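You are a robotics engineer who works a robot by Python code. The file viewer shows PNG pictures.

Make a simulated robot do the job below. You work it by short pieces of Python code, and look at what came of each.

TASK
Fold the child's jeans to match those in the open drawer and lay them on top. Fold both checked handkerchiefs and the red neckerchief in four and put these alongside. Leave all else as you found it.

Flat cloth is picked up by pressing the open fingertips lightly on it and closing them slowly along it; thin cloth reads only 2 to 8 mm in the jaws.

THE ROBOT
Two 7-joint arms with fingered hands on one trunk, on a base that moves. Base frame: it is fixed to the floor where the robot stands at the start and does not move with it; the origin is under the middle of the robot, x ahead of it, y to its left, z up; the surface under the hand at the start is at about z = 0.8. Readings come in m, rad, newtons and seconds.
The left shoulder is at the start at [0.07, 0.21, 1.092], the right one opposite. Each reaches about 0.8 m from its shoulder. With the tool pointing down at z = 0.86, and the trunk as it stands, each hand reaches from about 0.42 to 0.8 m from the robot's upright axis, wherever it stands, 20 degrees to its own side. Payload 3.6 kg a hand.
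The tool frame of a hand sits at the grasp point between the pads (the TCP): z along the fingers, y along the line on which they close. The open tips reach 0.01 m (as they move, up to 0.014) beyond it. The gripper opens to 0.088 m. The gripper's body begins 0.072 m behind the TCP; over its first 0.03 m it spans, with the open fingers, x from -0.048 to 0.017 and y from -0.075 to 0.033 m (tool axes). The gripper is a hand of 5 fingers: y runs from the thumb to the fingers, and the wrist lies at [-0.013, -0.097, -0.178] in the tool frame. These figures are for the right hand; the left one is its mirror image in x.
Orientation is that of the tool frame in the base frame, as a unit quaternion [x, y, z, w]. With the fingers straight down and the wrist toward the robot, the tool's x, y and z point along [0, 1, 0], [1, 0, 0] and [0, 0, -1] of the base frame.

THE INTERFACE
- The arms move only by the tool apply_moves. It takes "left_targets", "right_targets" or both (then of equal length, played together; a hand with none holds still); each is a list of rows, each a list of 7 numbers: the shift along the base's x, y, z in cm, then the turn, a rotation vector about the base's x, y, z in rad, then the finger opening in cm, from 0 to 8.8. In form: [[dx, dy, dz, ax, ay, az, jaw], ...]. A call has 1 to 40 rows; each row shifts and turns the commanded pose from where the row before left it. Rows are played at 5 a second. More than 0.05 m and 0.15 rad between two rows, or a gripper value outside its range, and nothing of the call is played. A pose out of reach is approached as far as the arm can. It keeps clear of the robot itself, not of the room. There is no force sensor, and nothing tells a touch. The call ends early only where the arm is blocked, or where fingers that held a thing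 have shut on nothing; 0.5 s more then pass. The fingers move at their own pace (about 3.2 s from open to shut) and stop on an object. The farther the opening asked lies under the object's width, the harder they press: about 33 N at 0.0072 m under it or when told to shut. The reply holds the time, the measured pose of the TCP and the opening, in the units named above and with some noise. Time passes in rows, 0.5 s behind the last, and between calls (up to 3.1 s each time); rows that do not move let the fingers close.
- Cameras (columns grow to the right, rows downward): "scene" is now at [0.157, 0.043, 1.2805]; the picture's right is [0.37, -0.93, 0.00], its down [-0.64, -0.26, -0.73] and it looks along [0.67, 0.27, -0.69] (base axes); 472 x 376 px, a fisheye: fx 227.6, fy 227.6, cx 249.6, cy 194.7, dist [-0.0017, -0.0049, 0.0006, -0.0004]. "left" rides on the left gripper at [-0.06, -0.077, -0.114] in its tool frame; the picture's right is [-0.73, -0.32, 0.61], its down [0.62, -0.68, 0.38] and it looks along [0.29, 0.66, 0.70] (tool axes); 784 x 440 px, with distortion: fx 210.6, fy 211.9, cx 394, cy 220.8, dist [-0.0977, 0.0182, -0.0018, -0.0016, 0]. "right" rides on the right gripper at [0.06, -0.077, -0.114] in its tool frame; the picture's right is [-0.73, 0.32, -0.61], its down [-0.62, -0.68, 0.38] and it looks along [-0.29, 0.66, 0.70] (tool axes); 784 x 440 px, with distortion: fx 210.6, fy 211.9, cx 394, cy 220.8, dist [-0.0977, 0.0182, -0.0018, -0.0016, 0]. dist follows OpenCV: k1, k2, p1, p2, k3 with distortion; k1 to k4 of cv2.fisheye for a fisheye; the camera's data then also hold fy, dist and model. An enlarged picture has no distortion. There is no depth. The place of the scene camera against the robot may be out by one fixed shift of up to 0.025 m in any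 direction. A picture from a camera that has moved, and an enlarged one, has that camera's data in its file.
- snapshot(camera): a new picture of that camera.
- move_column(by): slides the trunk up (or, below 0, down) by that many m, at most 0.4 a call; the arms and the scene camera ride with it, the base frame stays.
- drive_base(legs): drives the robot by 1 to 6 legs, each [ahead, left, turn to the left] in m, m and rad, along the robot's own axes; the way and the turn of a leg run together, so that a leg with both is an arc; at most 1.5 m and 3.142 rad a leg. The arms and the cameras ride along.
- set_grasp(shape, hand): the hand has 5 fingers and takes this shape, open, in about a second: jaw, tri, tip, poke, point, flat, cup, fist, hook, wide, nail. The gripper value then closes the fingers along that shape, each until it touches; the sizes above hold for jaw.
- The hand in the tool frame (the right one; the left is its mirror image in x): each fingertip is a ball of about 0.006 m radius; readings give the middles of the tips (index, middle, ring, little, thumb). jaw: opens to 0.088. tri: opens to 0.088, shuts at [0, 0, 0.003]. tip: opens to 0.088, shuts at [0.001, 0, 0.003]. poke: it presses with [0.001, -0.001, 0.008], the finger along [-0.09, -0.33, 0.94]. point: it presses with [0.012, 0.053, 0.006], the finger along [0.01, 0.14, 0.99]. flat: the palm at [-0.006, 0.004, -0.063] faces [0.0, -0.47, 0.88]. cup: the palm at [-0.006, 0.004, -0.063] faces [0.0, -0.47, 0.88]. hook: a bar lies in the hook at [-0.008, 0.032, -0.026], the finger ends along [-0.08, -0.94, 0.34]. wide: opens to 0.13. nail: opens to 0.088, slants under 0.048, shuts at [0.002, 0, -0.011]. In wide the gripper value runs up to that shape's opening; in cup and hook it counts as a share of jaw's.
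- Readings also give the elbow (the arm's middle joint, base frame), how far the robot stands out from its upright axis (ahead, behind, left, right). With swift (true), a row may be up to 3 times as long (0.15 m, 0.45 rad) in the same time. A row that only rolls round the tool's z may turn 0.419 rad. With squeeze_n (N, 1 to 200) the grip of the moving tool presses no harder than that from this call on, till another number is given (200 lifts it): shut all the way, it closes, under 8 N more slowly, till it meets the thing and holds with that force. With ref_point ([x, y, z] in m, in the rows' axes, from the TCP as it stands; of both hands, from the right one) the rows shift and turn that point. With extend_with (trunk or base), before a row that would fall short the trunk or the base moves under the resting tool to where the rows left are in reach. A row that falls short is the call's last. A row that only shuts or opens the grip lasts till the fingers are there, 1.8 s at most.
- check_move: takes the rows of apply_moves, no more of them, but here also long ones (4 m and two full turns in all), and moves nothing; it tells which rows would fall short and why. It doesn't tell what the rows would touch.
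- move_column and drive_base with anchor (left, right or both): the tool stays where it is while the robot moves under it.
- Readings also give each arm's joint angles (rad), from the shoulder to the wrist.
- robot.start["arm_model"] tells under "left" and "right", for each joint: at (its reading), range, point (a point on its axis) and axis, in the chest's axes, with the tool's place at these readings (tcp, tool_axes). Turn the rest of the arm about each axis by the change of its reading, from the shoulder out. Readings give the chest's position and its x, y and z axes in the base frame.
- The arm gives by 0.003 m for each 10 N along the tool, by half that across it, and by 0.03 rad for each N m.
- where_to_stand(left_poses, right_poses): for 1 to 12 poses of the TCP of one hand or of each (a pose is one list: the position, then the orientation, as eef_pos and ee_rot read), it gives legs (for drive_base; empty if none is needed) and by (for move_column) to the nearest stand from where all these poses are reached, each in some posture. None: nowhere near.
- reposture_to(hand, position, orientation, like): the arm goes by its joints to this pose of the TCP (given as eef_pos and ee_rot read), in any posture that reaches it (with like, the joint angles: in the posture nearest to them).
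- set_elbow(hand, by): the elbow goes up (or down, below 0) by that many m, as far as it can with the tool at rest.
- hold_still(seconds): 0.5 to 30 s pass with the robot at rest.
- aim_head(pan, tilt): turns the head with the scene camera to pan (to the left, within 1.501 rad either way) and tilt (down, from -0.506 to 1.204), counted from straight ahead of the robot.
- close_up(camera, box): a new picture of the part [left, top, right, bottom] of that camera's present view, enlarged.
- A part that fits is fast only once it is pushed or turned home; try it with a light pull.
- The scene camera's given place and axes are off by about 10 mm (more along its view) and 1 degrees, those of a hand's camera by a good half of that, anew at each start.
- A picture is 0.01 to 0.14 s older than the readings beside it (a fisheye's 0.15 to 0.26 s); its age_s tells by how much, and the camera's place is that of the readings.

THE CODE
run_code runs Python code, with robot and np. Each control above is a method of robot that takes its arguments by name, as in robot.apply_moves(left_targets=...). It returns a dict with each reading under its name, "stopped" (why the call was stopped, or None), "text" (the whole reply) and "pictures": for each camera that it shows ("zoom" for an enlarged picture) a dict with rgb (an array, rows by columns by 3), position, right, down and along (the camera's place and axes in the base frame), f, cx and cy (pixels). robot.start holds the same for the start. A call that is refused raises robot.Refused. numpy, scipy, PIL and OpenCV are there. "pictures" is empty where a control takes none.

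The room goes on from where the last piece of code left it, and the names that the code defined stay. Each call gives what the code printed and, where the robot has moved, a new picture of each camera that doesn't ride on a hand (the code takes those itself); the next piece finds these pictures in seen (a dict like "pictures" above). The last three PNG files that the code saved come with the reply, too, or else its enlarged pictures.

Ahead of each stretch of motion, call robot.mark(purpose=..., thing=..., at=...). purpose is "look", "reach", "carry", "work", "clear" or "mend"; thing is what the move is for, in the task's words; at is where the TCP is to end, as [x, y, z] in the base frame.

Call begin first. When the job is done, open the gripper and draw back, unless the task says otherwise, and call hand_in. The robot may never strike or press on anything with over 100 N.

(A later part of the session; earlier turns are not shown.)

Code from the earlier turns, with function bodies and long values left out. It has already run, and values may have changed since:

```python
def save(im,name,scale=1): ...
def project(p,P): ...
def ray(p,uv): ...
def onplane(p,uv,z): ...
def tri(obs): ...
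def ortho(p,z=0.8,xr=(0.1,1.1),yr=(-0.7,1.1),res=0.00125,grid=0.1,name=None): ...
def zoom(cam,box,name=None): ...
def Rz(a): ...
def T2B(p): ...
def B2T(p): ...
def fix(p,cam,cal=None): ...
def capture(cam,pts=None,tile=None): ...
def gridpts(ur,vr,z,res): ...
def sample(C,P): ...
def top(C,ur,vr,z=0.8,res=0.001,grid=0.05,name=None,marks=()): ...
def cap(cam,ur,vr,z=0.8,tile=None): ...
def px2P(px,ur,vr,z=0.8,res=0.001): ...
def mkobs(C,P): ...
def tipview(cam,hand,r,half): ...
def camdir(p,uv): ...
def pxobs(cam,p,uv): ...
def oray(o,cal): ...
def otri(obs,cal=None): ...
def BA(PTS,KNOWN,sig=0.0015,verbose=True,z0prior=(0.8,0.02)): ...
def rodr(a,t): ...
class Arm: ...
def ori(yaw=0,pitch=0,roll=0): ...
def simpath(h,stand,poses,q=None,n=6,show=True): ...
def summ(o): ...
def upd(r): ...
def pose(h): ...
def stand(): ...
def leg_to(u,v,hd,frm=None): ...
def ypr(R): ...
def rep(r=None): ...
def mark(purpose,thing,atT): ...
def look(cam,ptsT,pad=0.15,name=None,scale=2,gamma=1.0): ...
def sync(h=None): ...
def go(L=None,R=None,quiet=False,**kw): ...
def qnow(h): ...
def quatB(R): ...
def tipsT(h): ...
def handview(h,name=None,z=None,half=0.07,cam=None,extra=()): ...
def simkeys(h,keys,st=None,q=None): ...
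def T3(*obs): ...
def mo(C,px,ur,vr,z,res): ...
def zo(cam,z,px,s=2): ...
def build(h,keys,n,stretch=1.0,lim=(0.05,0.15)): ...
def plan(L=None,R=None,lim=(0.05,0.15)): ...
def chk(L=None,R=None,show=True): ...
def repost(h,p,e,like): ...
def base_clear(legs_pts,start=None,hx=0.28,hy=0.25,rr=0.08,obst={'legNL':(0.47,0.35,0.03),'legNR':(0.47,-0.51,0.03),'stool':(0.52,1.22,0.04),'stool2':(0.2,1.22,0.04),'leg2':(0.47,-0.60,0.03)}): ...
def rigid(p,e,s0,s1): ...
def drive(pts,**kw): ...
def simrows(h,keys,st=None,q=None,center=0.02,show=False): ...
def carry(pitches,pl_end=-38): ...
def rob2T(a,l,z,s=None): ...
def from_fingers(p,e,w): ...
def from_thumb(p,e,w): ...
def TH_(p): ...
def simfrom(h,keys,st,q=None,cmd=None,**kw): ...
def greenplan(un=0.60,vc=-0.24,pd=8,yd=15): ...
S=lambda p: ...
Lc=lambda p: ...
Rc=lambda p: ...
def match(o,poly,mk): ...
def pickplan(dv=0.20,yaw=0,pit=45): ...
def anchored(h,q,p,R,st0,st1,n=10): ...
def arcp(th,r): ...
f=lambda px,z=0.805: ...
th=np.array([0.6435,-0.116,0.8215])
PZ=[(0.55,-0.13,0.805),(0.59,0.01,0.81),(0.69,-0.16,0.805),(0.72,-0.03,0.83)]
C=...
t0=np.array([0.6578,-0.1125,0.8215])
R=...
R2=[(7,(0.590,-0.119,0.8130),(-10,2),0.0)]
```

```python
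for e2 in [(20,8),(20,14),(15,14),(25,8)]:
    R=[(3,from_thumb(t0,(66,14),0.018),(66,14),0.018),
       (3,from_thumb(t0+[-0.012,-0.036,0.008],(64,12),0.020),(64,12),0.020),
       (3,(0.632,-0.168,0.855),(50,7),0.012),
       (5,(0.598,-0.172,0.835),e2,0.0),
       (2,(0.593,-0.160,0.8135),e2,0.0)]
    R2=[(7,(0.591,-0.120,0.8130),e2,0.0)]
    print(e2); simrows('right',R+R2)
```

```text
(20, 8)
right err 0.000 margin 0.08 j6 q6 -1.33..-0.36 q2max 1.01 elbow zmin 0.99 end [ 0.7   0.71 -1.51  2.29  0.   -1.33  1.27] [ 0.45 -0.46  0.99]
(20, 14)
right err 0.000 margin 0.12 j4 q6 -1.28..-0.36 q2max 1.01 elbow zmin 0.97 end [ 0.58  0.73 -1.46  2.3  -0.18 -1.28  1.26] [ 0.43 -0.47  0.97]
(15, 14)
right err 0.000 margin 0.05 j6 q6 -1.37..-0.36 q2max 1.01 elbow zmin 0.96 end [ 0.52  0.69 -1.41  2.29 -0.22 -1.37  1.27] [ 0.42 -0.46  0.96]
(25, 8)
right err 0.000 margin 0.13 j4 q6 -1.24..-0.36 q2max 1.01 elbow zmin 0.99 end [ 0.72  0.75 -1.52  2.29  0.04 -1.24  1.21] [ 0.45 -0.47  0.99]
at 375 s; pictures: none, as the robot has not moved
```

```python
e2=(24,8)
R=[(3,from_thumb(t0,(66,14),0.018),(66,14),0.018),
   (3,from_thumb(t0+[-0.012,-0.036,0.008],(64,12),0.020),(64,12),0.020),
   (3,(0.630,-0.172,0.852),(50,7),0.012),
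   (4,(0.595,-0.176,0.833),e2,0.0),
   (2,(0.587,-0.162,0.8145),e2,0.0)]
R2=[(7,(0.586,-0.126,0.8135),e2,0.0)]
if chk(None,R+R2):
    mark('mend','green checked handkerchief',R[-1][1])
    go(None,R)
    zs=look('scene',PZ,name='a.png',gamma=0.6); zr=look('right',PZ,name='b.png',gamma=0.6); print(tipsT('right'))
    C=cap('scene',(0.52,0.76),(-0.2,0.06)); top(C,(0.52,0.76),(-0.2,0.06),z=0.81,res=0.0003,grid=0.02,name='c.png')
```

```text
check (23 rows): every row is in reach
right dev mm [-2.3 -0.8  0.2] deg [-0.  -0.  -0.1]
left [0.6093 0.3016 0.9291] [-19.9   1.7  -0.1] w 0.0299 q [ 1.86  1.84 -2.07  2.23  1.3  -0.76  0.12] elbow [0.24 0.44 1.15]
right [ 0.5847 -0.1628  0.8147] [23.9  8.  -0. ] w 0.0 q [ 0.71  0.92 -1.52  2.36  0.02 -1.15  1.23] elbow [ 0.43 -0.51  1.02]
stand [ 0.222 -0.074 -0.172  1.178] t 379.0
[[ 0.58693524 -0.15651523  0.8124133 ]
 [ 0.59079231 -0.16957313  0.81135775]
 [ 0.5970345  -0.18222864  0.81517655]
 [ 0.60142042 -0.19461303  0.82452804]
 [ 0.58044779 -0.1650823   0.81250371]]
at 379 s; pictures: scene, a.png, b.png, c.png
```

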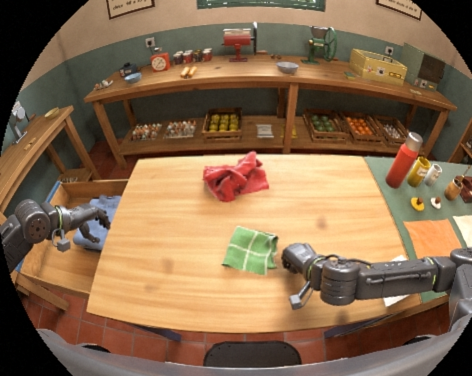

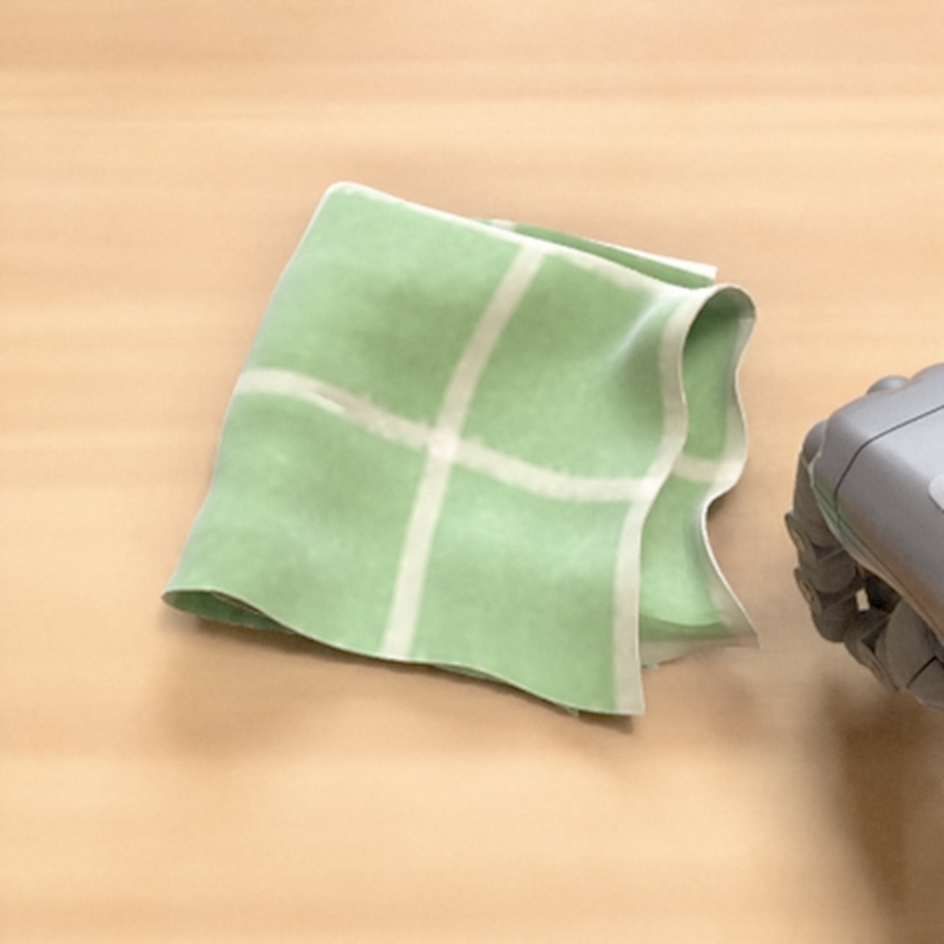

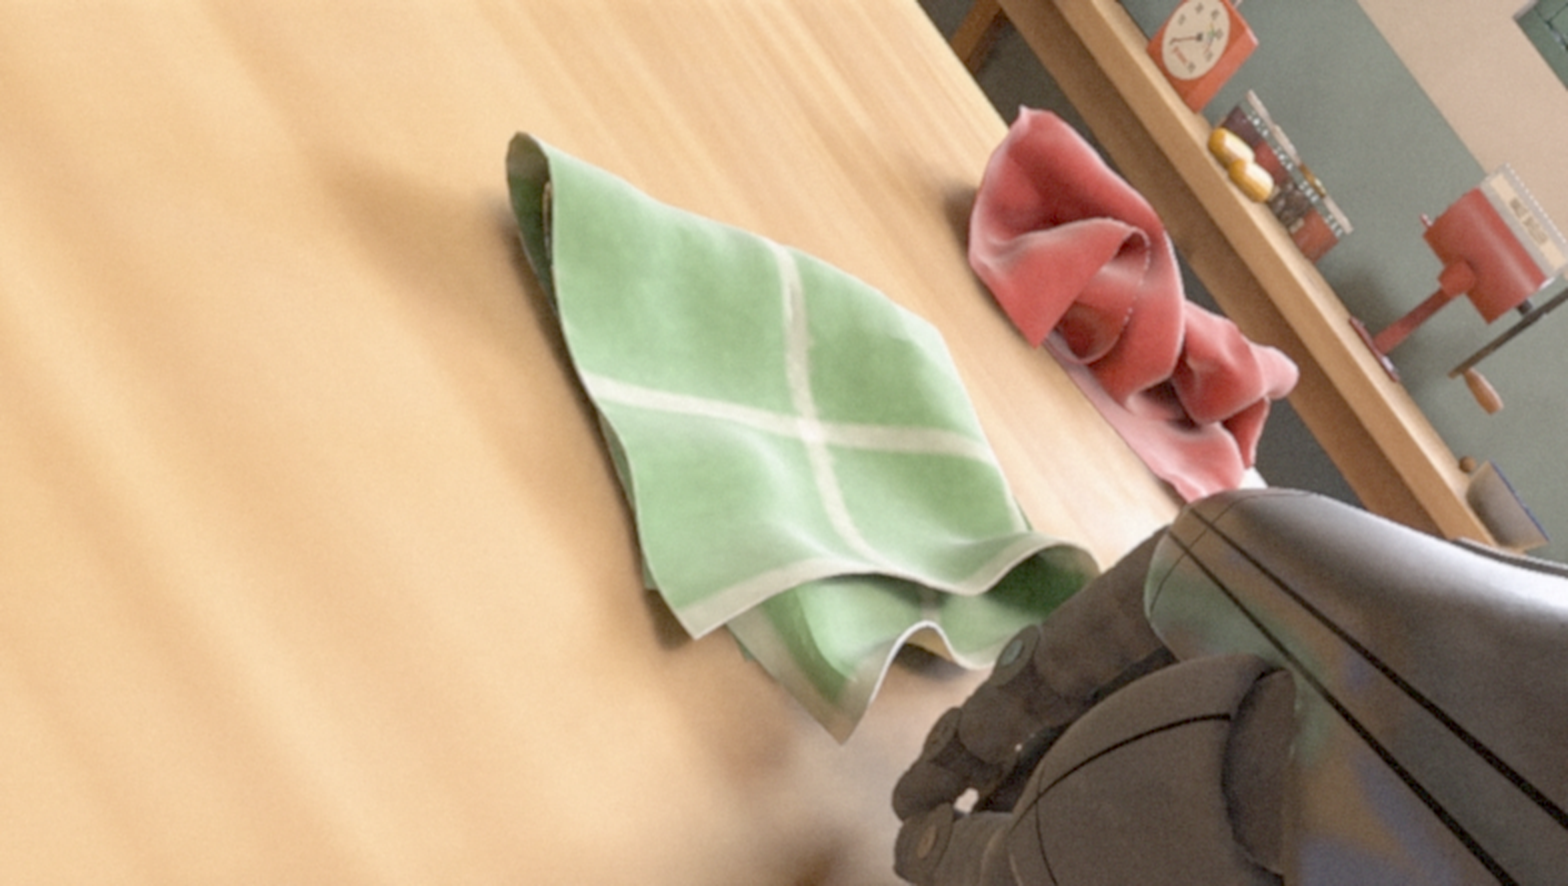

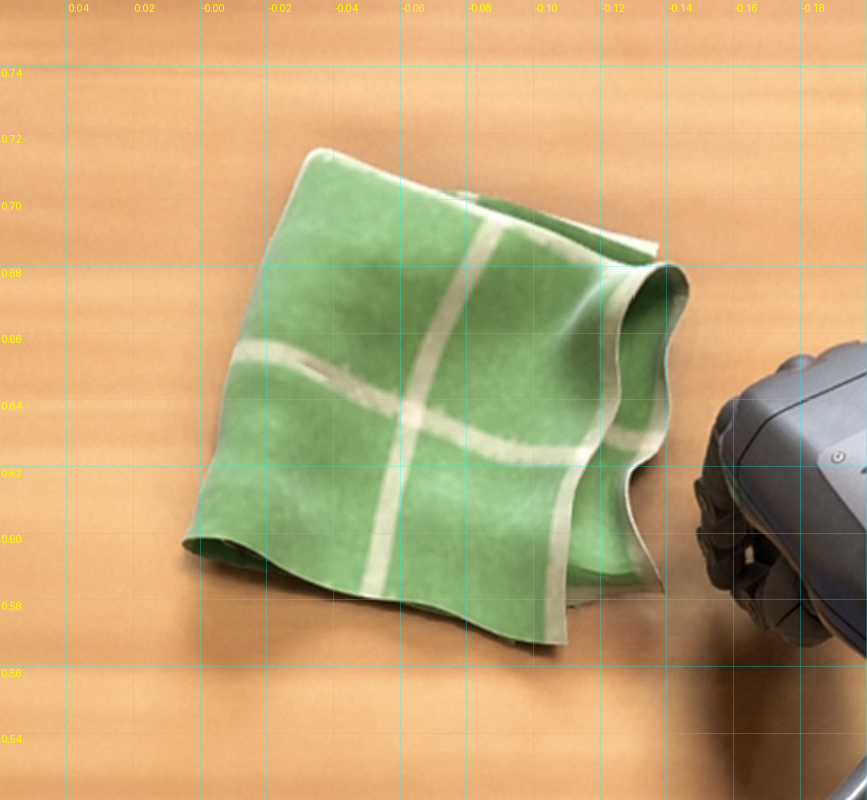

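```python
print(T3(S((760,648)),Rc((842,745))),T3(S((643,714)),Rc((695,638))))
h3=[(760,648),(748,617),(725,580),(707,540),(705,515),(712,498),(735,482),(747,455)]
for p in [(862,718),(878,688),(892,655),(910,632),(935,627)]: print(match(Rc(p),h3,S))
```

```text
(array([ 0.584, -0.139,  0.805]), array([0.6, 0.6])) (array([ 0.567, -0.11 ,  0.808]), array([0.6, 0.6]))
(array([ 0.578, -0.137,  0.819]), array([0.1, 0.1]))
(array([ 0.574, -0.136,  0.831]), array([0.1, 0.1]))
(array([ 0.569, -0.134,  0.841]), array([0.4, 0.4]))
(array([ 0.567, -0.134,  0.848]), array([0., 0.]))
(array([ 0.612, -0.128,  0.818]), array([0.1, 0.1]))
at 379 s; pictures: none, as the robot has not moved
```

```python
R2=[(2,(0.588,-0.150,0.8128),e2,0.0),(6,(0.588,-0.126,0.8128),e2,0.0)]
mark('mend','green checked handkerchief',R2[-1][1])
go(None,R2)
zs=look('scene',PZ,name='a.png',gamma=0.6); zr=look('right',PZ,name='b.png',gamma=0.6); print(tipsT('right'))
C=cap('scene',(0.52,0.76),(-0.2,0.06)); top(C,(0.52,0.76),(-0.2,0.06),z=0.81,res=0.0003,grid=0.02,name='c.png')
```

```text
right dev mm [-1.8 -0.7  0.1] deg [-0.  -0.  -0.1]
left [0.6094 0.3018 0.9291] [-19.9   1.7  -0.1] w 0.0299 q [ 1.86  1.84 -2.07  2.23  1.3  -0.76  0.12] elbow [0.24 0.44 1.15]
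right [ 0.5862 -0.1267  0.8129] [23.9  8.  -0. ] w 0.0 q [ 0.7   0.78 -1.52  2.32  0.01 -1.24  1.22] elbow [ 0.44 -0.48  1.  ]
stand [ 0.222 -0.074 -0.172  1.178] t 380.9
[[ 0.5884029  -0.12044452  0.8106133 ]
 [ 0.59209693 -0.13466874  0.80967226]
 [ 0.59467378 -0.14785659  0.81228197]
 [ 0.59899158 -0.15994288  0.82265155]
 [ 0.58325475 -0.12808917  0.8108277 ]]
at 381 s; pictures: scene, a.png, b.png, c.png
```

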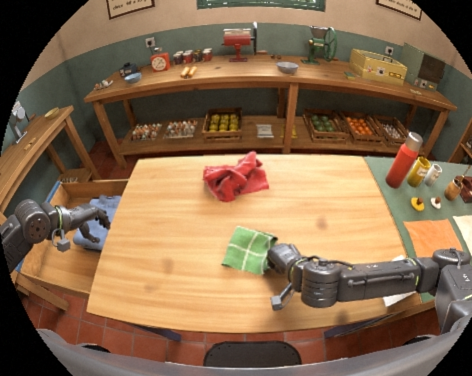

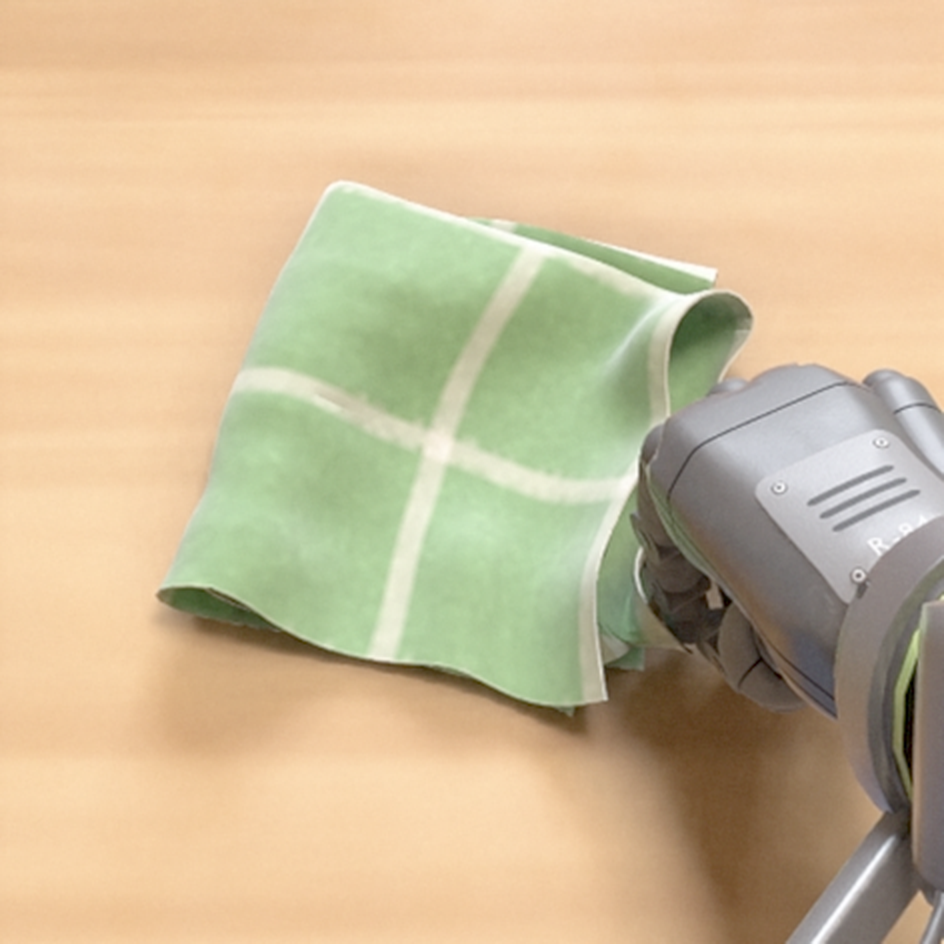

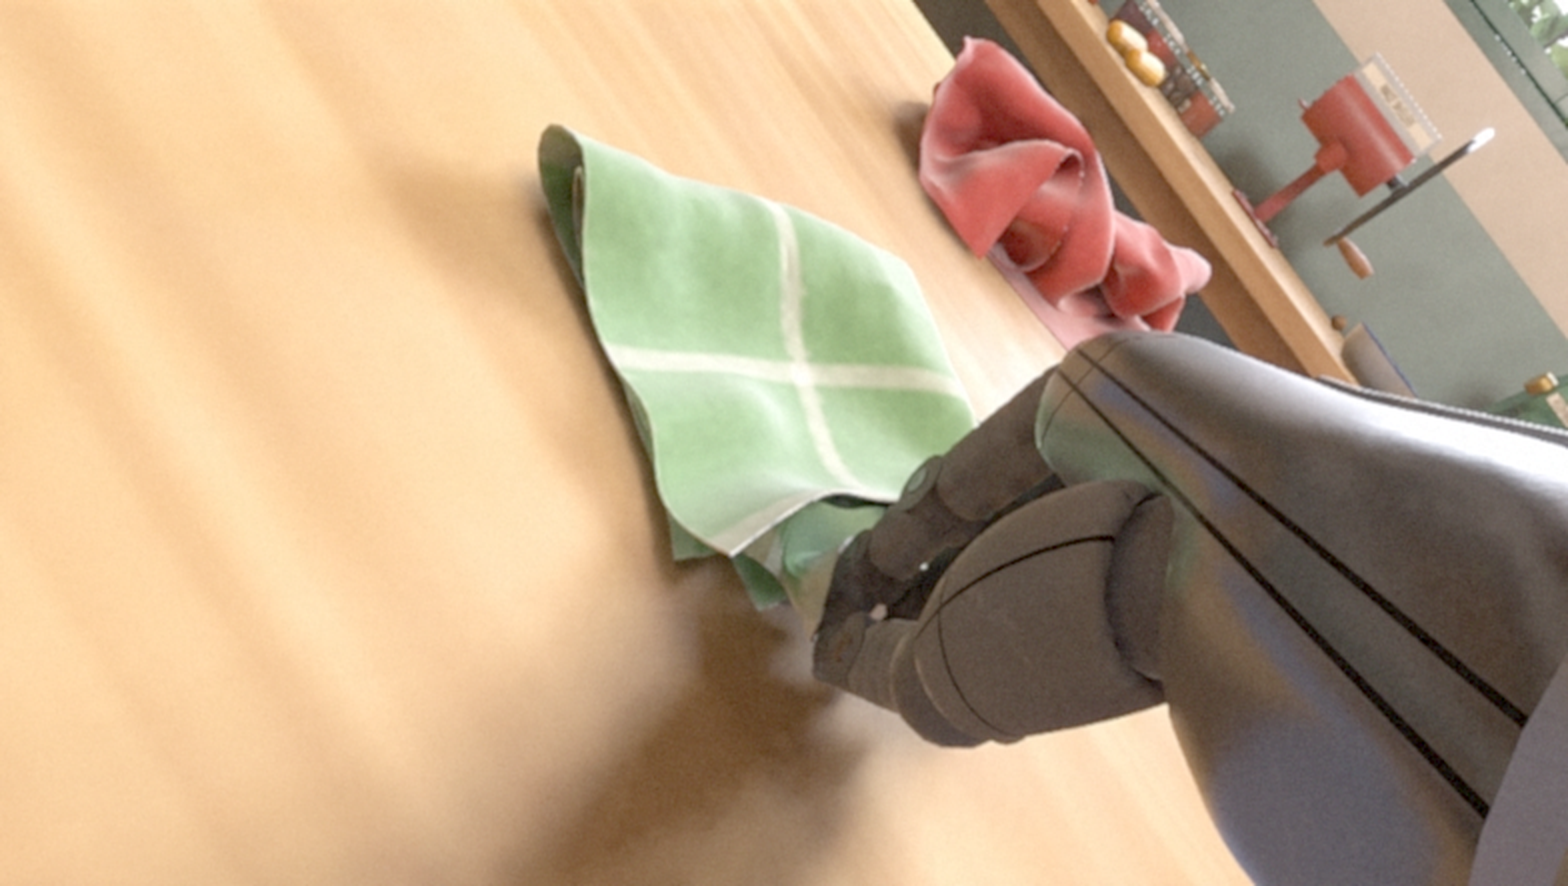

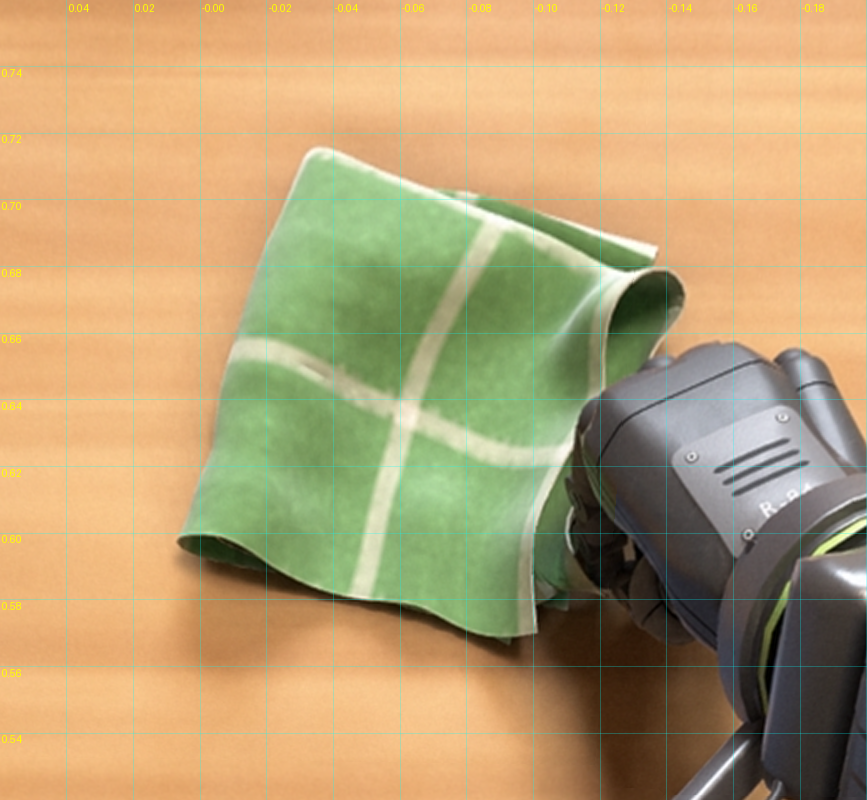

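```python
R=[(2,(0.588,-0.122,0.8135),e2,0.0),(2,None,None,None),(2,(0.588,-0.132,0.828),e2,0.0),(4,(0.61,-0.22,0.89),(20,8),0.0)]
simrows('right',R)
if chk(None,R):
    mark('clear','green checked handkerchief',R[-1][1])
    go(None,R)
    zs=look('scene',PZ,name='a.png',gamma=0.6); zr=look('right',PZ,name='b.png',gamma=0.6)
    C=cap('scene',(0.52,0.76),(-0.2,0.06)); top(C,(0.52,0.76),(-0.2,0.06),z=0.81,res=0.0003,grid=0.02,name='c.png')
```

```text
right err 0.000 margin 0.02 j4 q6 -1.27..-1.14 q2max 1.13 elbow zmin 0.99 end [ 0.86  1.13 -1.38  2.49  0.32 -1.14  1.17] [ 0.41 -0.55  1.08]
check (10 rows): every row is in reach
right dev mm [-1.8 -0.7  0.7] deg [0.1 0.1 0.1]
left [0.6093 0.3014 0.9292] [-19.9   1.7  -0.1] w 0.0299 q [ 1.86  1.84 -2.07  2.23  1.3  -0.77  0.11] elbow [0.24 0.44 1.15]
right [ 0.6082 -0.2207  0.8907] [20.1  8.   0.1] w 0.0 q [ 0.85  1.15 -1.38  2.51  0.32 -1.13  1.17] elbow [ 0.41 -0.55  1.08]
stand [ 0.222 -0.073 -0.172  1.177] t 383.5
at 384 s; pictures: scene, a.png, b.png, c.png
```

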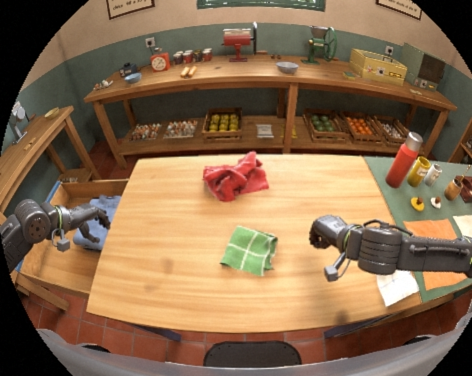

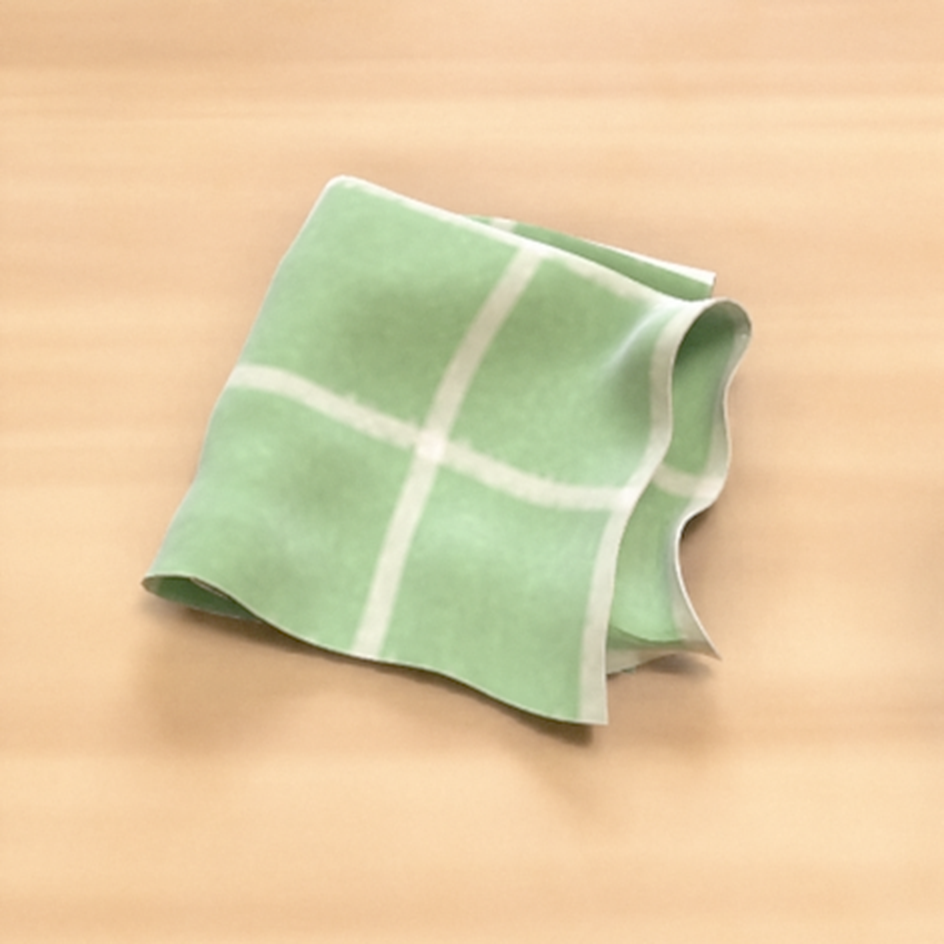

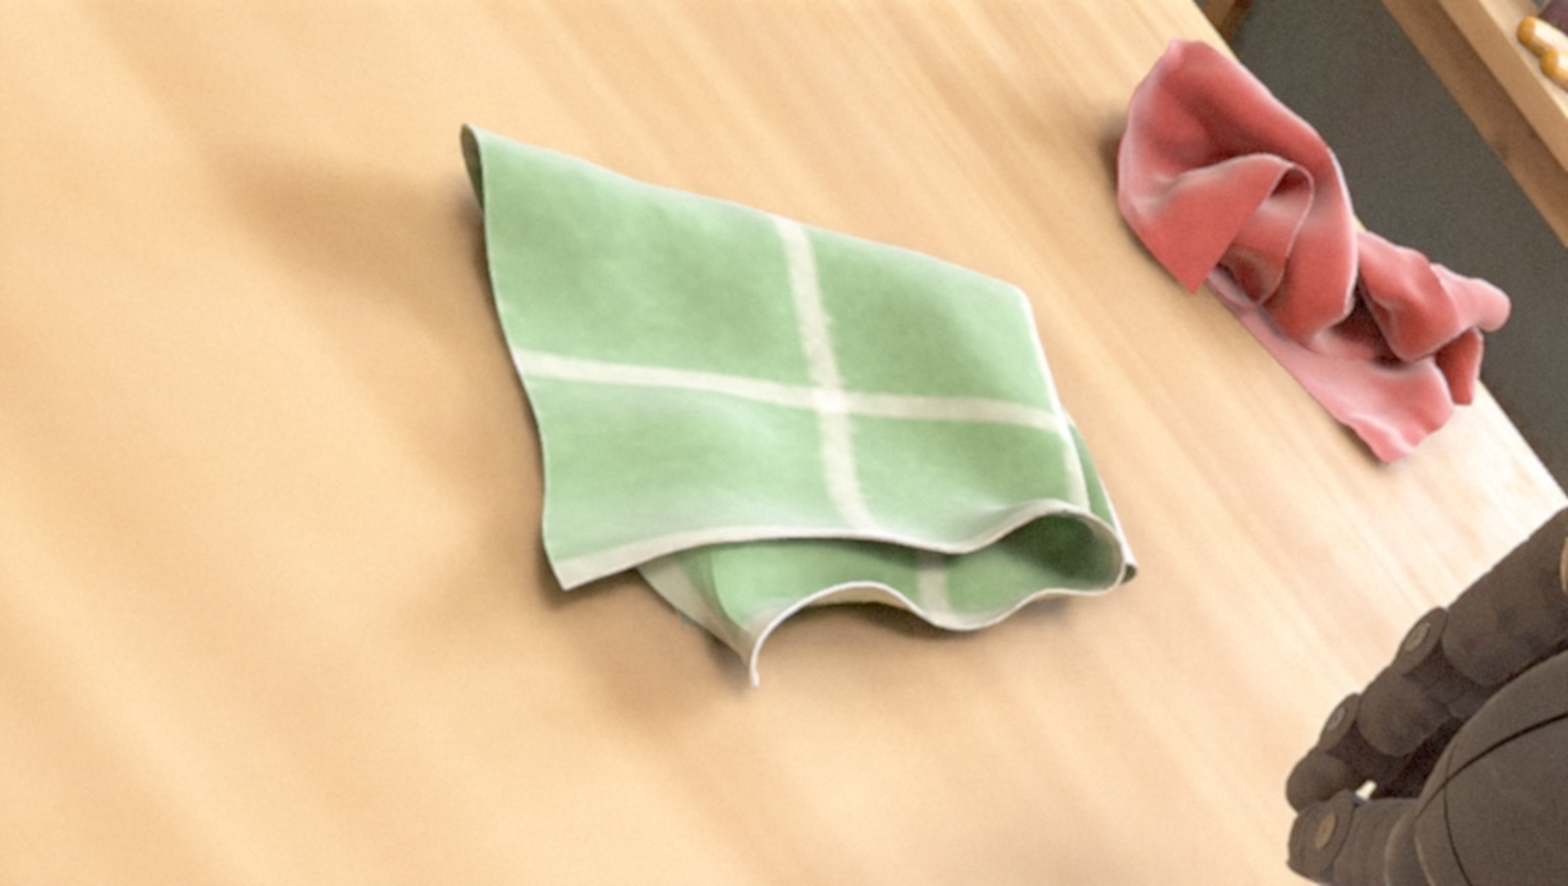

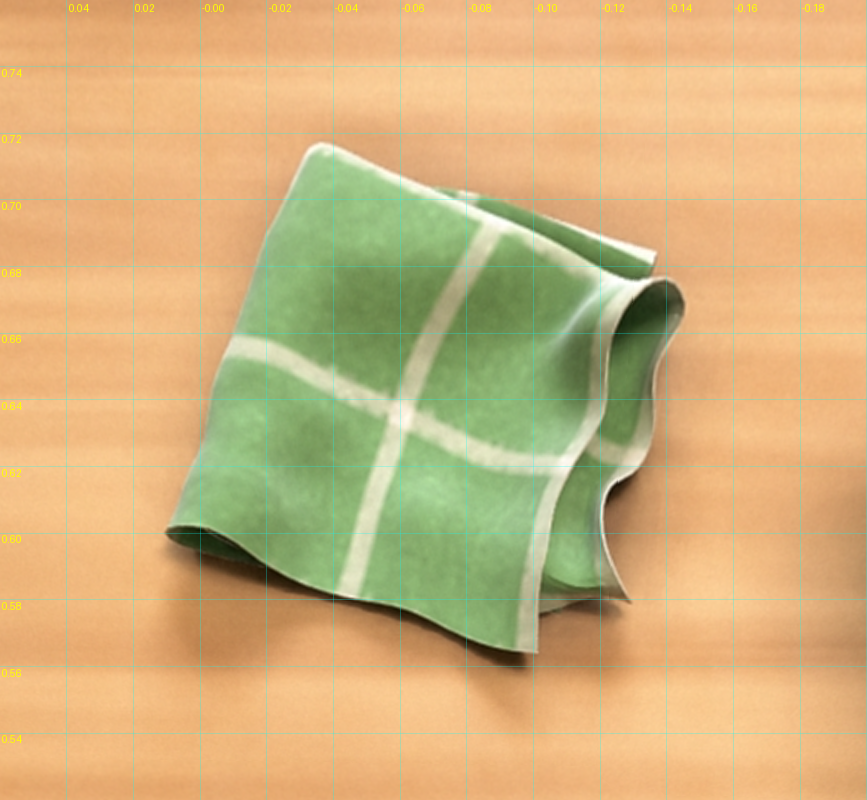

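```python
print('3rd',T3(S((720,659)),Rc((755,685))),'4th',T3(S((607,723)),Rc((565,590))))
h4=[(607,723),(605,650),(612,570),(632,510),(655,470),(672,430),(672,380),(685,330),(715,303),(745,315)]
h3=[(720,659),(697,620),(680,580),(677,545),(688,515),(715,500),(730,460),(725,410),(735,365),(750,330)]
for p in [(640,565),(720,543),(800,537),(880,540),(950,552),(1000,535),(1060,510)]: print('4th',p,match(Rc(p),h4,S))
for p in [(770,628),(810,597),(860,584),(900,598),(930,620),(970,630),(1040,598),(1110,585)]: print('3rd',p,match(Rc(p),h3,S))
Ltest=[(4,(0.62,0.15,0.93),(-45,2),0.03),(6,(0.62,0.0,0.90),(-95,0),0.03),(4,(0.61,-0.10,0.81),(-104,0),0.03),(4,(0.63,-0.01,0.90),(-104,10),0.0),(6,(0.665,0.09,0.825),(-104,28),0.0)]
simrows('left',Ltest,show=True)
```

```text
3rd (array([ 0.58 , -0.129,  0.808]), array([0.2, 0.2])) 4th (array([ 0.563, -0.101,  0.812]), array([0.7, 0.7]))
4th (640, 565) (array([ 0.574, -0.101,  0.814]), array([0., 0.]))
4th (720, 543) (array([ 0.586, -0.102,  0.817]), array([0.4, 0.4]))
4th (800, 537) (array([ 0.601, -0.105,  0.818]), array([0.2, 0.2]))
4th (880, 540) (array([ 0.615, -0.111,  0.818]), array([0.1, 0.1]))
4th (950, 552) (array([ 0.628, -0.118,  0.818]), array([0.2, 0.2]))
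4th (1000, 535) (array([ 0.638, -0.121,  0.825]), array([0.2, 0.2]))
4th (1060, 510) (array([ 0.65 , -0.124,  0.835]), array([0., 0.]))
3rd (770, 628) (array([ 0.583, -0.124,  0.82 ]), array([0.2, 0.2]))
3rd (810, 597) (array([ 0.593, -0.12 ,  0.82 ]), array([0.1, 0.1]))
3rd (860, 584) (array([ 0.604, -0.12 ,  0.819]), array([0.1, 0.1]))
3rd (900, 598) (array([ 0.613, -0.123,  0.813]), array([0.1, 0.1]))
3rd (930, 620) (array([ 0.619, -0.129,  0.808]), array([0., 0.]))
3rd (970, 630) (array([ 0.627, -0.134,  0.806]), array([0., 0.]))
3rd (1040, 598) (array([ 0.644, -0.136,  0.815]), array([0.1, 0.1]))
3rd (1110, 585) (array([ 0.659, -0.142,  0.822]), array([0.2, 0.2]))
left err 0.000 margin 0.19 j4 q6 -1.18..-0.62 q2max 1.78 elbow zmin 1.06 end [ 0.98  0.88 -1.45  1.34  2.52 -1.18 -1.86] [0.47 0.35 1.06]
[[ 1.84  1.78 -2.08  2.24  1.31 -0.75  0.11]
 [ 1.83  1.71 -2.08  2.28  1.28 -0.73  0.15]
 [ 1.81  1.61 -2.09  2.31  1.26 -0.7   0.19]
 [ 1.79  1.51 -2.08  2.32  1.25 -0.68  0.21]
 [ 1.77  1.42 -2.07  2.32  1.27 -0.66  0.18]
 [ 1.75  1.34 -2.06  2.3   1.34 -0.64  0.09]
 [ 1.74  1.25 -2.05  2.26  1.45 -0.62 -0.06]
 [ 1.72  1.17 -2.03  2.22  1.57 -0.62 -0.23]
 [ 1.69  1.08 -2.01  2.17  1.68 -0.64 -0.4 ]
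 [ 1.65  1.   -1.98  2.12  1.77 -0.66 -0.54]
 [ 1.62  0.92 -1.95  2.07  1.82 -0.69 -0.64]
 [ 1.59  0.84 -1.93  2.02  1.84 -0.7  -0.69]
 [ 1.55  0.75 -1.92  1.98  1.83 -0.69 -0.69]
 [ 1.49  0.65 -1.93  1.92  1.79 -0.66 -0.7 ]
 [ 1.43  0.55 -1.93  1.84  1.77 -0.63 -0.71]
 [ 1.38  0.48 -1.94  1.77  1.75 -0.62 -0.72]
 [ 1.36  0.46 -1.93  1.75  1.74 -0.62 -0.73]
 [ 1.37  0.5  -1.91  1.78  1.76 -0.64 -0.75]
 [ 1.39  0.59 -1.86  1.83  1.84 -0.68 -0.83]
 [ 1.39  0.7  -1.8   1.87  1.93 -0.74 -0.93]
 [ 1.39  0.79 -1.73  1.88  2.03 -0.8  -1.04]
 [ 1.35  0.85 -1.69  1.86  2.11 -0.84 -1.14]
 [ 1.3   0.89 -1.65  1.82  2.18 -0.87 -1.25]
 [ 1.24  0.92 -1.6   1.76  2.26 -0.91 -1.38]
 [ 1.17  0.93 -1.56  1.68  2.33 -0.96 -1.51]
 [ 1.1   0.93 -1.53  1.59  2.4  -1.02 -1.63]
 [ 1.05  0.91 -1.49  1.49  2.45 -1.08 -1.73]
 [ 1.    0.9  -1.47  1.4   2.49 -1.14 -1.81]
 [ 0.98  0.88 -1.45  1.34  2.52 -1.18 -1.86]]
at 384 s; pictures: none, as the robot has not moved
```

```python
e=(68,28)
R=[(3,(0.60,-0.195,0.868),(38,10),0.012),(4,from_thumb((0.588,-0.165,0.828),(60,20),0.028),(60,20),0.028),(2,from_thumb((0.591,-0.140,0.8125),e,0.028),e,0.028),
   (2,from_thumb((0.598,-0.116,0.812),e,0.028),e,0.028),(2,from_thumb((0.603,-0.100,0.8175),e,0.026),e,0.026)]
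R2=[(5,from_thumb((0.603,-0.100,0.8185),e,0.0),e,0.0),(2,None,None,None)]
F0=np.array([0.626,-0.004,0.806]); nrm=np.array([np.cos(np.radians(70)),np.sin(np.radians(70)),0])
R3=[(2,arcp(28,0.096),(68,22),None),(2,arcp(55,0.096),(69,15),None),(3,arcp(90,0.096),(70,6),None),(3,arcp(125,0.096),(71,-2),None),(3,arcp(152,0.095),(72,-8),None),(2,arcp(170,0.094),(72,-10),None)]
simrows('right',R+R2+R3,show=True); print(chk(None,R+R2+R3))
```

```text
right err 0.000 margin 0.04 j4 q6 -1.06..-0.08 q2max 1.14 elbow zmin 1.04 end [ 1.31 -0.   -1.79  1.38  1.25 -0.85  0.23] [ 0.58 -0.26  1.09]
[[ 0.85  1.14 -1.4   2.48  0.32 -1.06  1.1 ]
 [ 0.85  1.14 -1.42  2.45  0.33 -0.95  1.01]
 [ 0.86  1.14 -1.45  2.42  0.35 -0.83  0.91]
 [ 0.86  1.13 -1.48  2.38  0.37 -0.73  0.82]
 [ 0.86  1.12 -1.51  2.33  0.38 -0.6   0.74]
 [ 0.87  1.1  -1.55  2.28  0.39 -0.48  0.66]
 [ 0.88  1.07 -1.59  2.22  0.41 -0.35  0.58]
 [ 0.9   1.04 -1.65  2.14  0.42 -0.17  0.51]
 [ 0.9   1.   -1.67  2.08  0.42 -0.08  0.49]
 [ 0.88  0.96 -1.64  2.07  0.41 -0.11  0.49]
 [ 0.87  0.92 -1.63  2.05  0.41 -0.14  0.5 ]
 [ 0.88  0.89 -1.62  2.05  0.42 -0.16  0.5 ]
 [ 0.88  0.88 -1.61  2.05  0.42 -0.18  0.51]
 [ 0.88  0.88 -1.61  2.05  0.42 -0.17  0.51]
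 [ 0.87  0.89 -1.62  2.05  0.42 -0.17  0.5 ]
 [ 0.87  0.9  -1.62  2.05  0.42 -0.16  0.5 ]
 [ 0.87  0.91 -1.62  2.05  0.42 -0.15  0.5 ]
 [ 0.87  0.91 -1.62  2.05  0.42 -0.15  0.5 ]
 [ 0.87  0.91 -1.62  2.05  0.42 -0.15  0.49]
 [ 0.87  0.91 -1.62  2.05  0.42 -0.15  0.49]
 [ 0.91  0.91 -1.64  2.1   0.45 -0.23  0.5 ]
 [ 1.01  0.88 -1.67  2.17  0.51 -0.36  0.52]
 [ 1.12  0.83 -1.7   2.19  0.61 -0.47  0.53]
 [ 1.21  0.75 -1.71  2.17  0.73 -0.57  0.52]
 [ 1.28  0.66 -1.71  2.14  0.81 -0.64  0.52]
 [ 1.33  0.57 -1.71  2.08  0.89 -0.7   0.52]
 [ 1.37  0.49 -1.72  2.01  0.96 -0.74  0.5 ]
 [ 1.39  0.39 -1.72  1.93  1.03 -0.78  0.48]
 [ 1.4   0.3  -1.73  1.83  1.09 -0.8   0.44]
 [ 1.4   0.23 -1.74  1.73  1.14 -0.82  0.41]
 [ 1.4   0.16 -1.75  1.65  1.19 -0.84  0.36]
 [ 1.38  0.11 -1.76  1.57  1.22 -0.85  0.32]
 [ 1.37  0.06 -1.77  1.5   1.24 -0.86  0.28]
 [ 1.34  0.02 -1.78  1.43  1.25 -0.86  0.25]
 [ 1.31 -0.   -1.79  1.38  1.25 -0.85  0.23]]
check (35 rows): every row is in reach
True
at 384 s; pictures: scene
```

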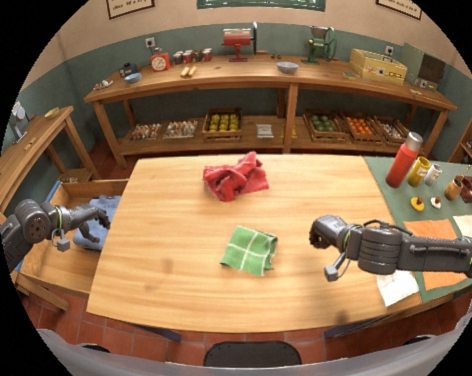

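```python
e=(68,27)
R=[(3,(0.605,-0.195,0.868),(38,10),0.012),(4,from_thumb((0.589,-0.165,0.828),(60,19),0.028),(60,19),0.028),(2,from_thumb((0.592,-0.141,0.8125),(67,24),0.028),(67,24),0.028),
   (3,from_thumb((0.599,-0.116,0.8115),e,0.028),e,0.028),(2,from_thumb((0.604,-0.100,0.817),e,0.026),e,0.026)]
mark('mend','green checked handkerchief',R[-1][1])
go(None,R)
PZ2=[(0.555,-0.13,0.805),(0.57,-0.05,0.81),(0.68,-0.15,0.805),(0.68,-0.08,0.83)]
zs=look('scene',PZ2,name='a.png',gamma=0.6); zr=look('right',PZ2,name='b.png',gamma=0.6); print(tipsT('right'))
```

```text
right dev mm [-1.9 -0.7  0.1] deg [-0.2  0.4 -0. ]
left [0.6094 0.3017 0.929 ] [-19.9   1.7  -0.1] w 0.0299 q [ 1.86  1.84 -2.07  2.23  1.3  -0.77  0.11] elbow [0.24 0.44 1.15]
right [ 0.6081 -0.0859  0.8275] [67.8 26.7  0.3] w 0.0268 q [ 0.9   0.89 -1.63  2.06  0.44 -0.2   0.5 ] elbow [ 0.46 -0.5   1.04]
stand [ 0.222 -0.074 -0.172  1.178] t 386.8
[[ 0.60986587 -0.06659163  0.83204312]
 [ 0.62377354 -0.07221891  0.83264364]
 [ 0.63592195 -0.07796155  0.83588835]
 [ 0.6465885  -0.08611193  0.84534489]
 [ 0.60159613 -0.10097996  0.81677342]]
at 387 s; pictures: scene, a.png, b.png
```

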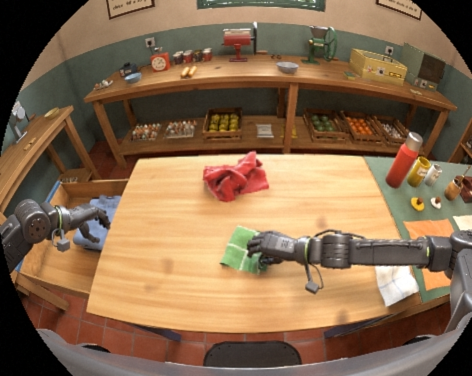

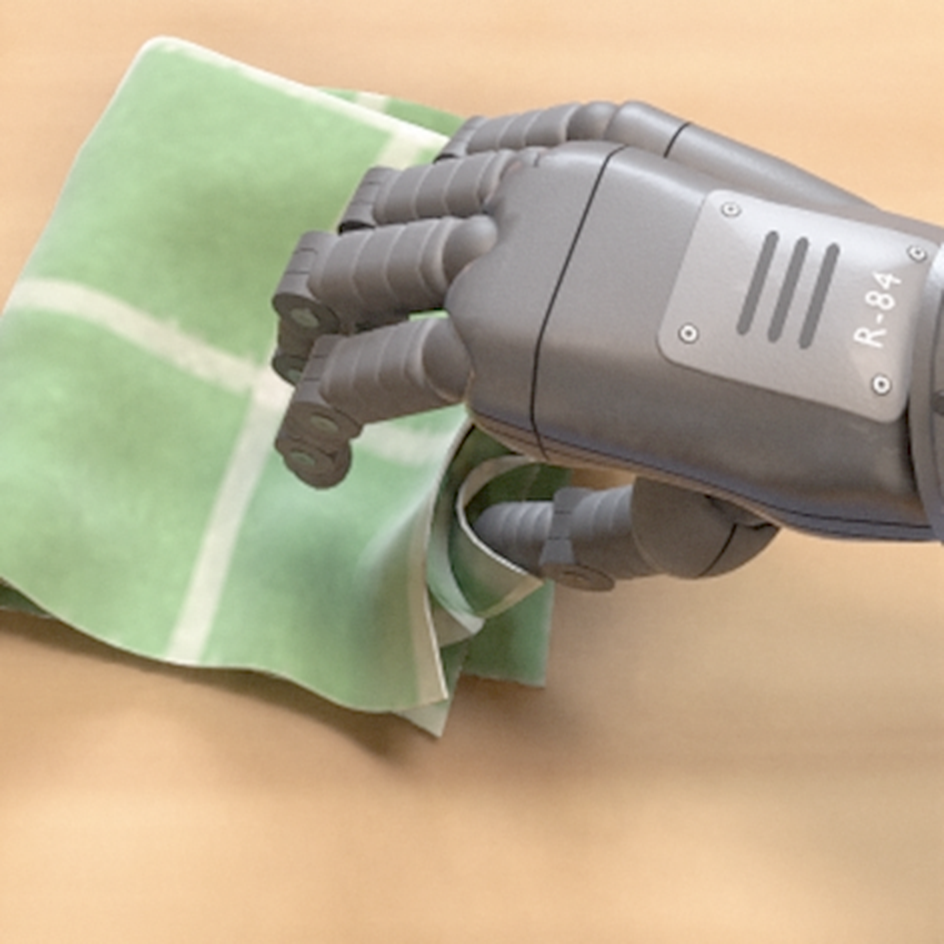

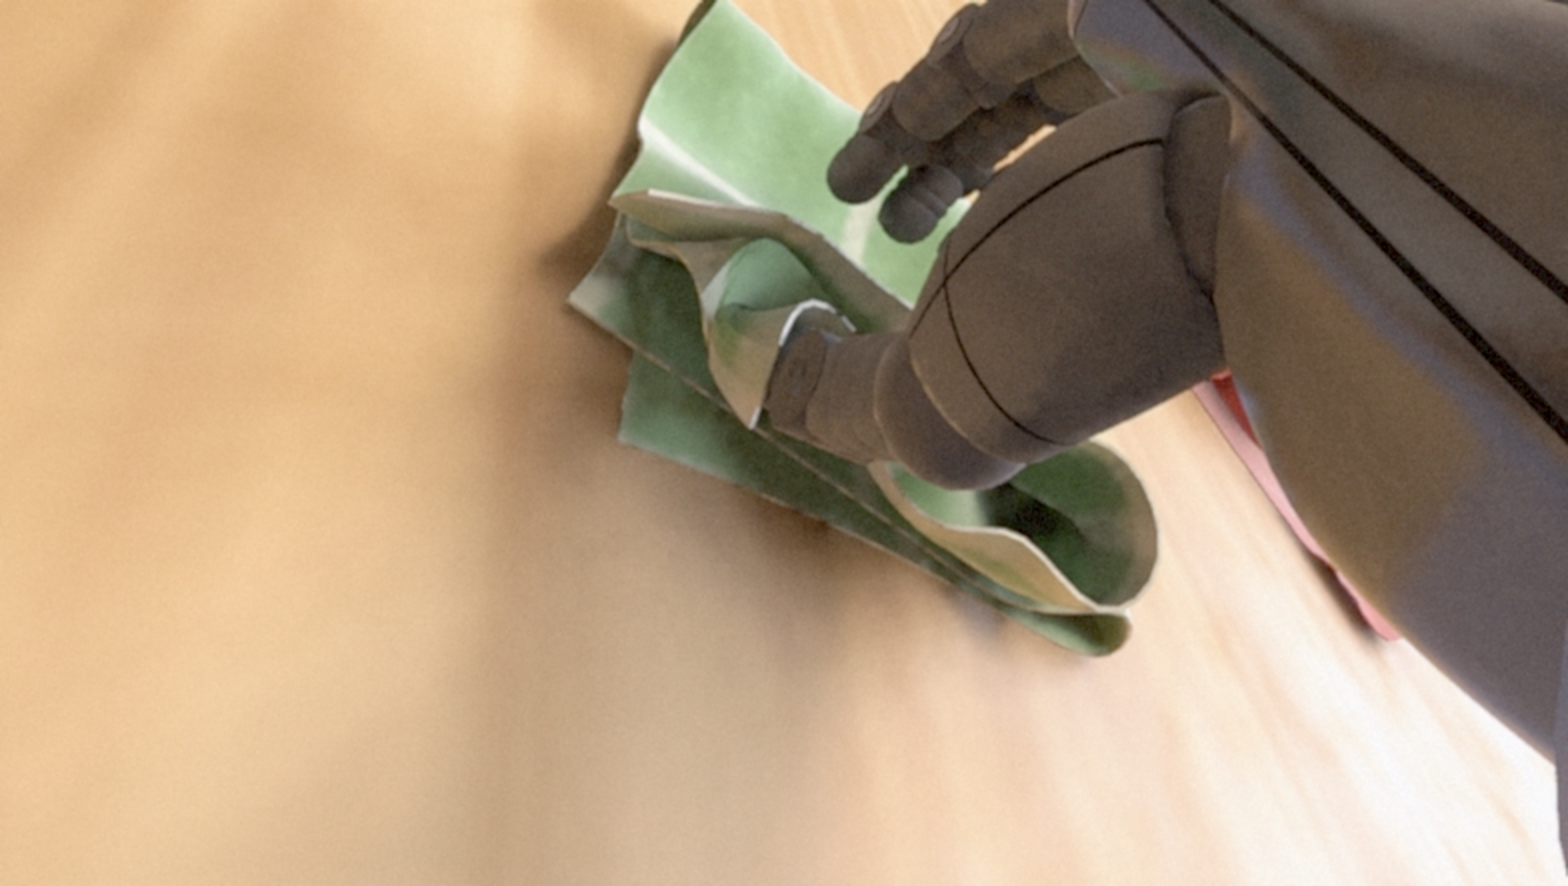

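```python
e=(68,22)
R2=[(5,from_thumb((0.604,-0.099,0.8225),e,0.0),e,0.0),(2,None,None,None)]
F0=np.array([0.635,-0.012,0.806])
R3=[(2,arcp(30,0.089),(68,19),None),(2,arcp(56,0.089),(69,13),None),(3,arcp(90,0.089),(70,5),None)]
R4=[(3,arcp(125,0.089),(71,-3),None),(3,arcp(152,0.089),(72,-9),None)]
mark('mend','green checked handkerchief',arcp(152,0.089))
r=go(None,R2+R3,squeeze_n=5)
PG3=[(0.555,-0.17,0.8),(0.555,0.09,0.8),(0.72,-0.17,0.8),(0.72,0.07,0.9)]
zs=look('scene',PG3,name='a.png'); zr=look('right',PG3,name='b.png',gamma=0.7)
```

```text
right dev mm [-2.  -1.   0.6] deg [-0.1 -0.   0.2]
left [0.6092 0.3017 0.9292] [-19.9   1.7  -0.1] w 0.0299 q [ 1.86  1.84 -2.07  2.23  1.3  -0.77  0.12] elbow [0.24 0.44 1.15]
right [ 0.633  -0.013   0.8956] [70.2  4.9 -0.1] w 0.0 q [ 1.42  0.51 -1.78  2.01  1.   -0.7   0.49] elbow [ 0.57 -0.41  1.13]
stand [ 0.222 -0.074 -0.172  1.177] t 390.1
at 390 s; pictures: scene, a.png, b.png
```

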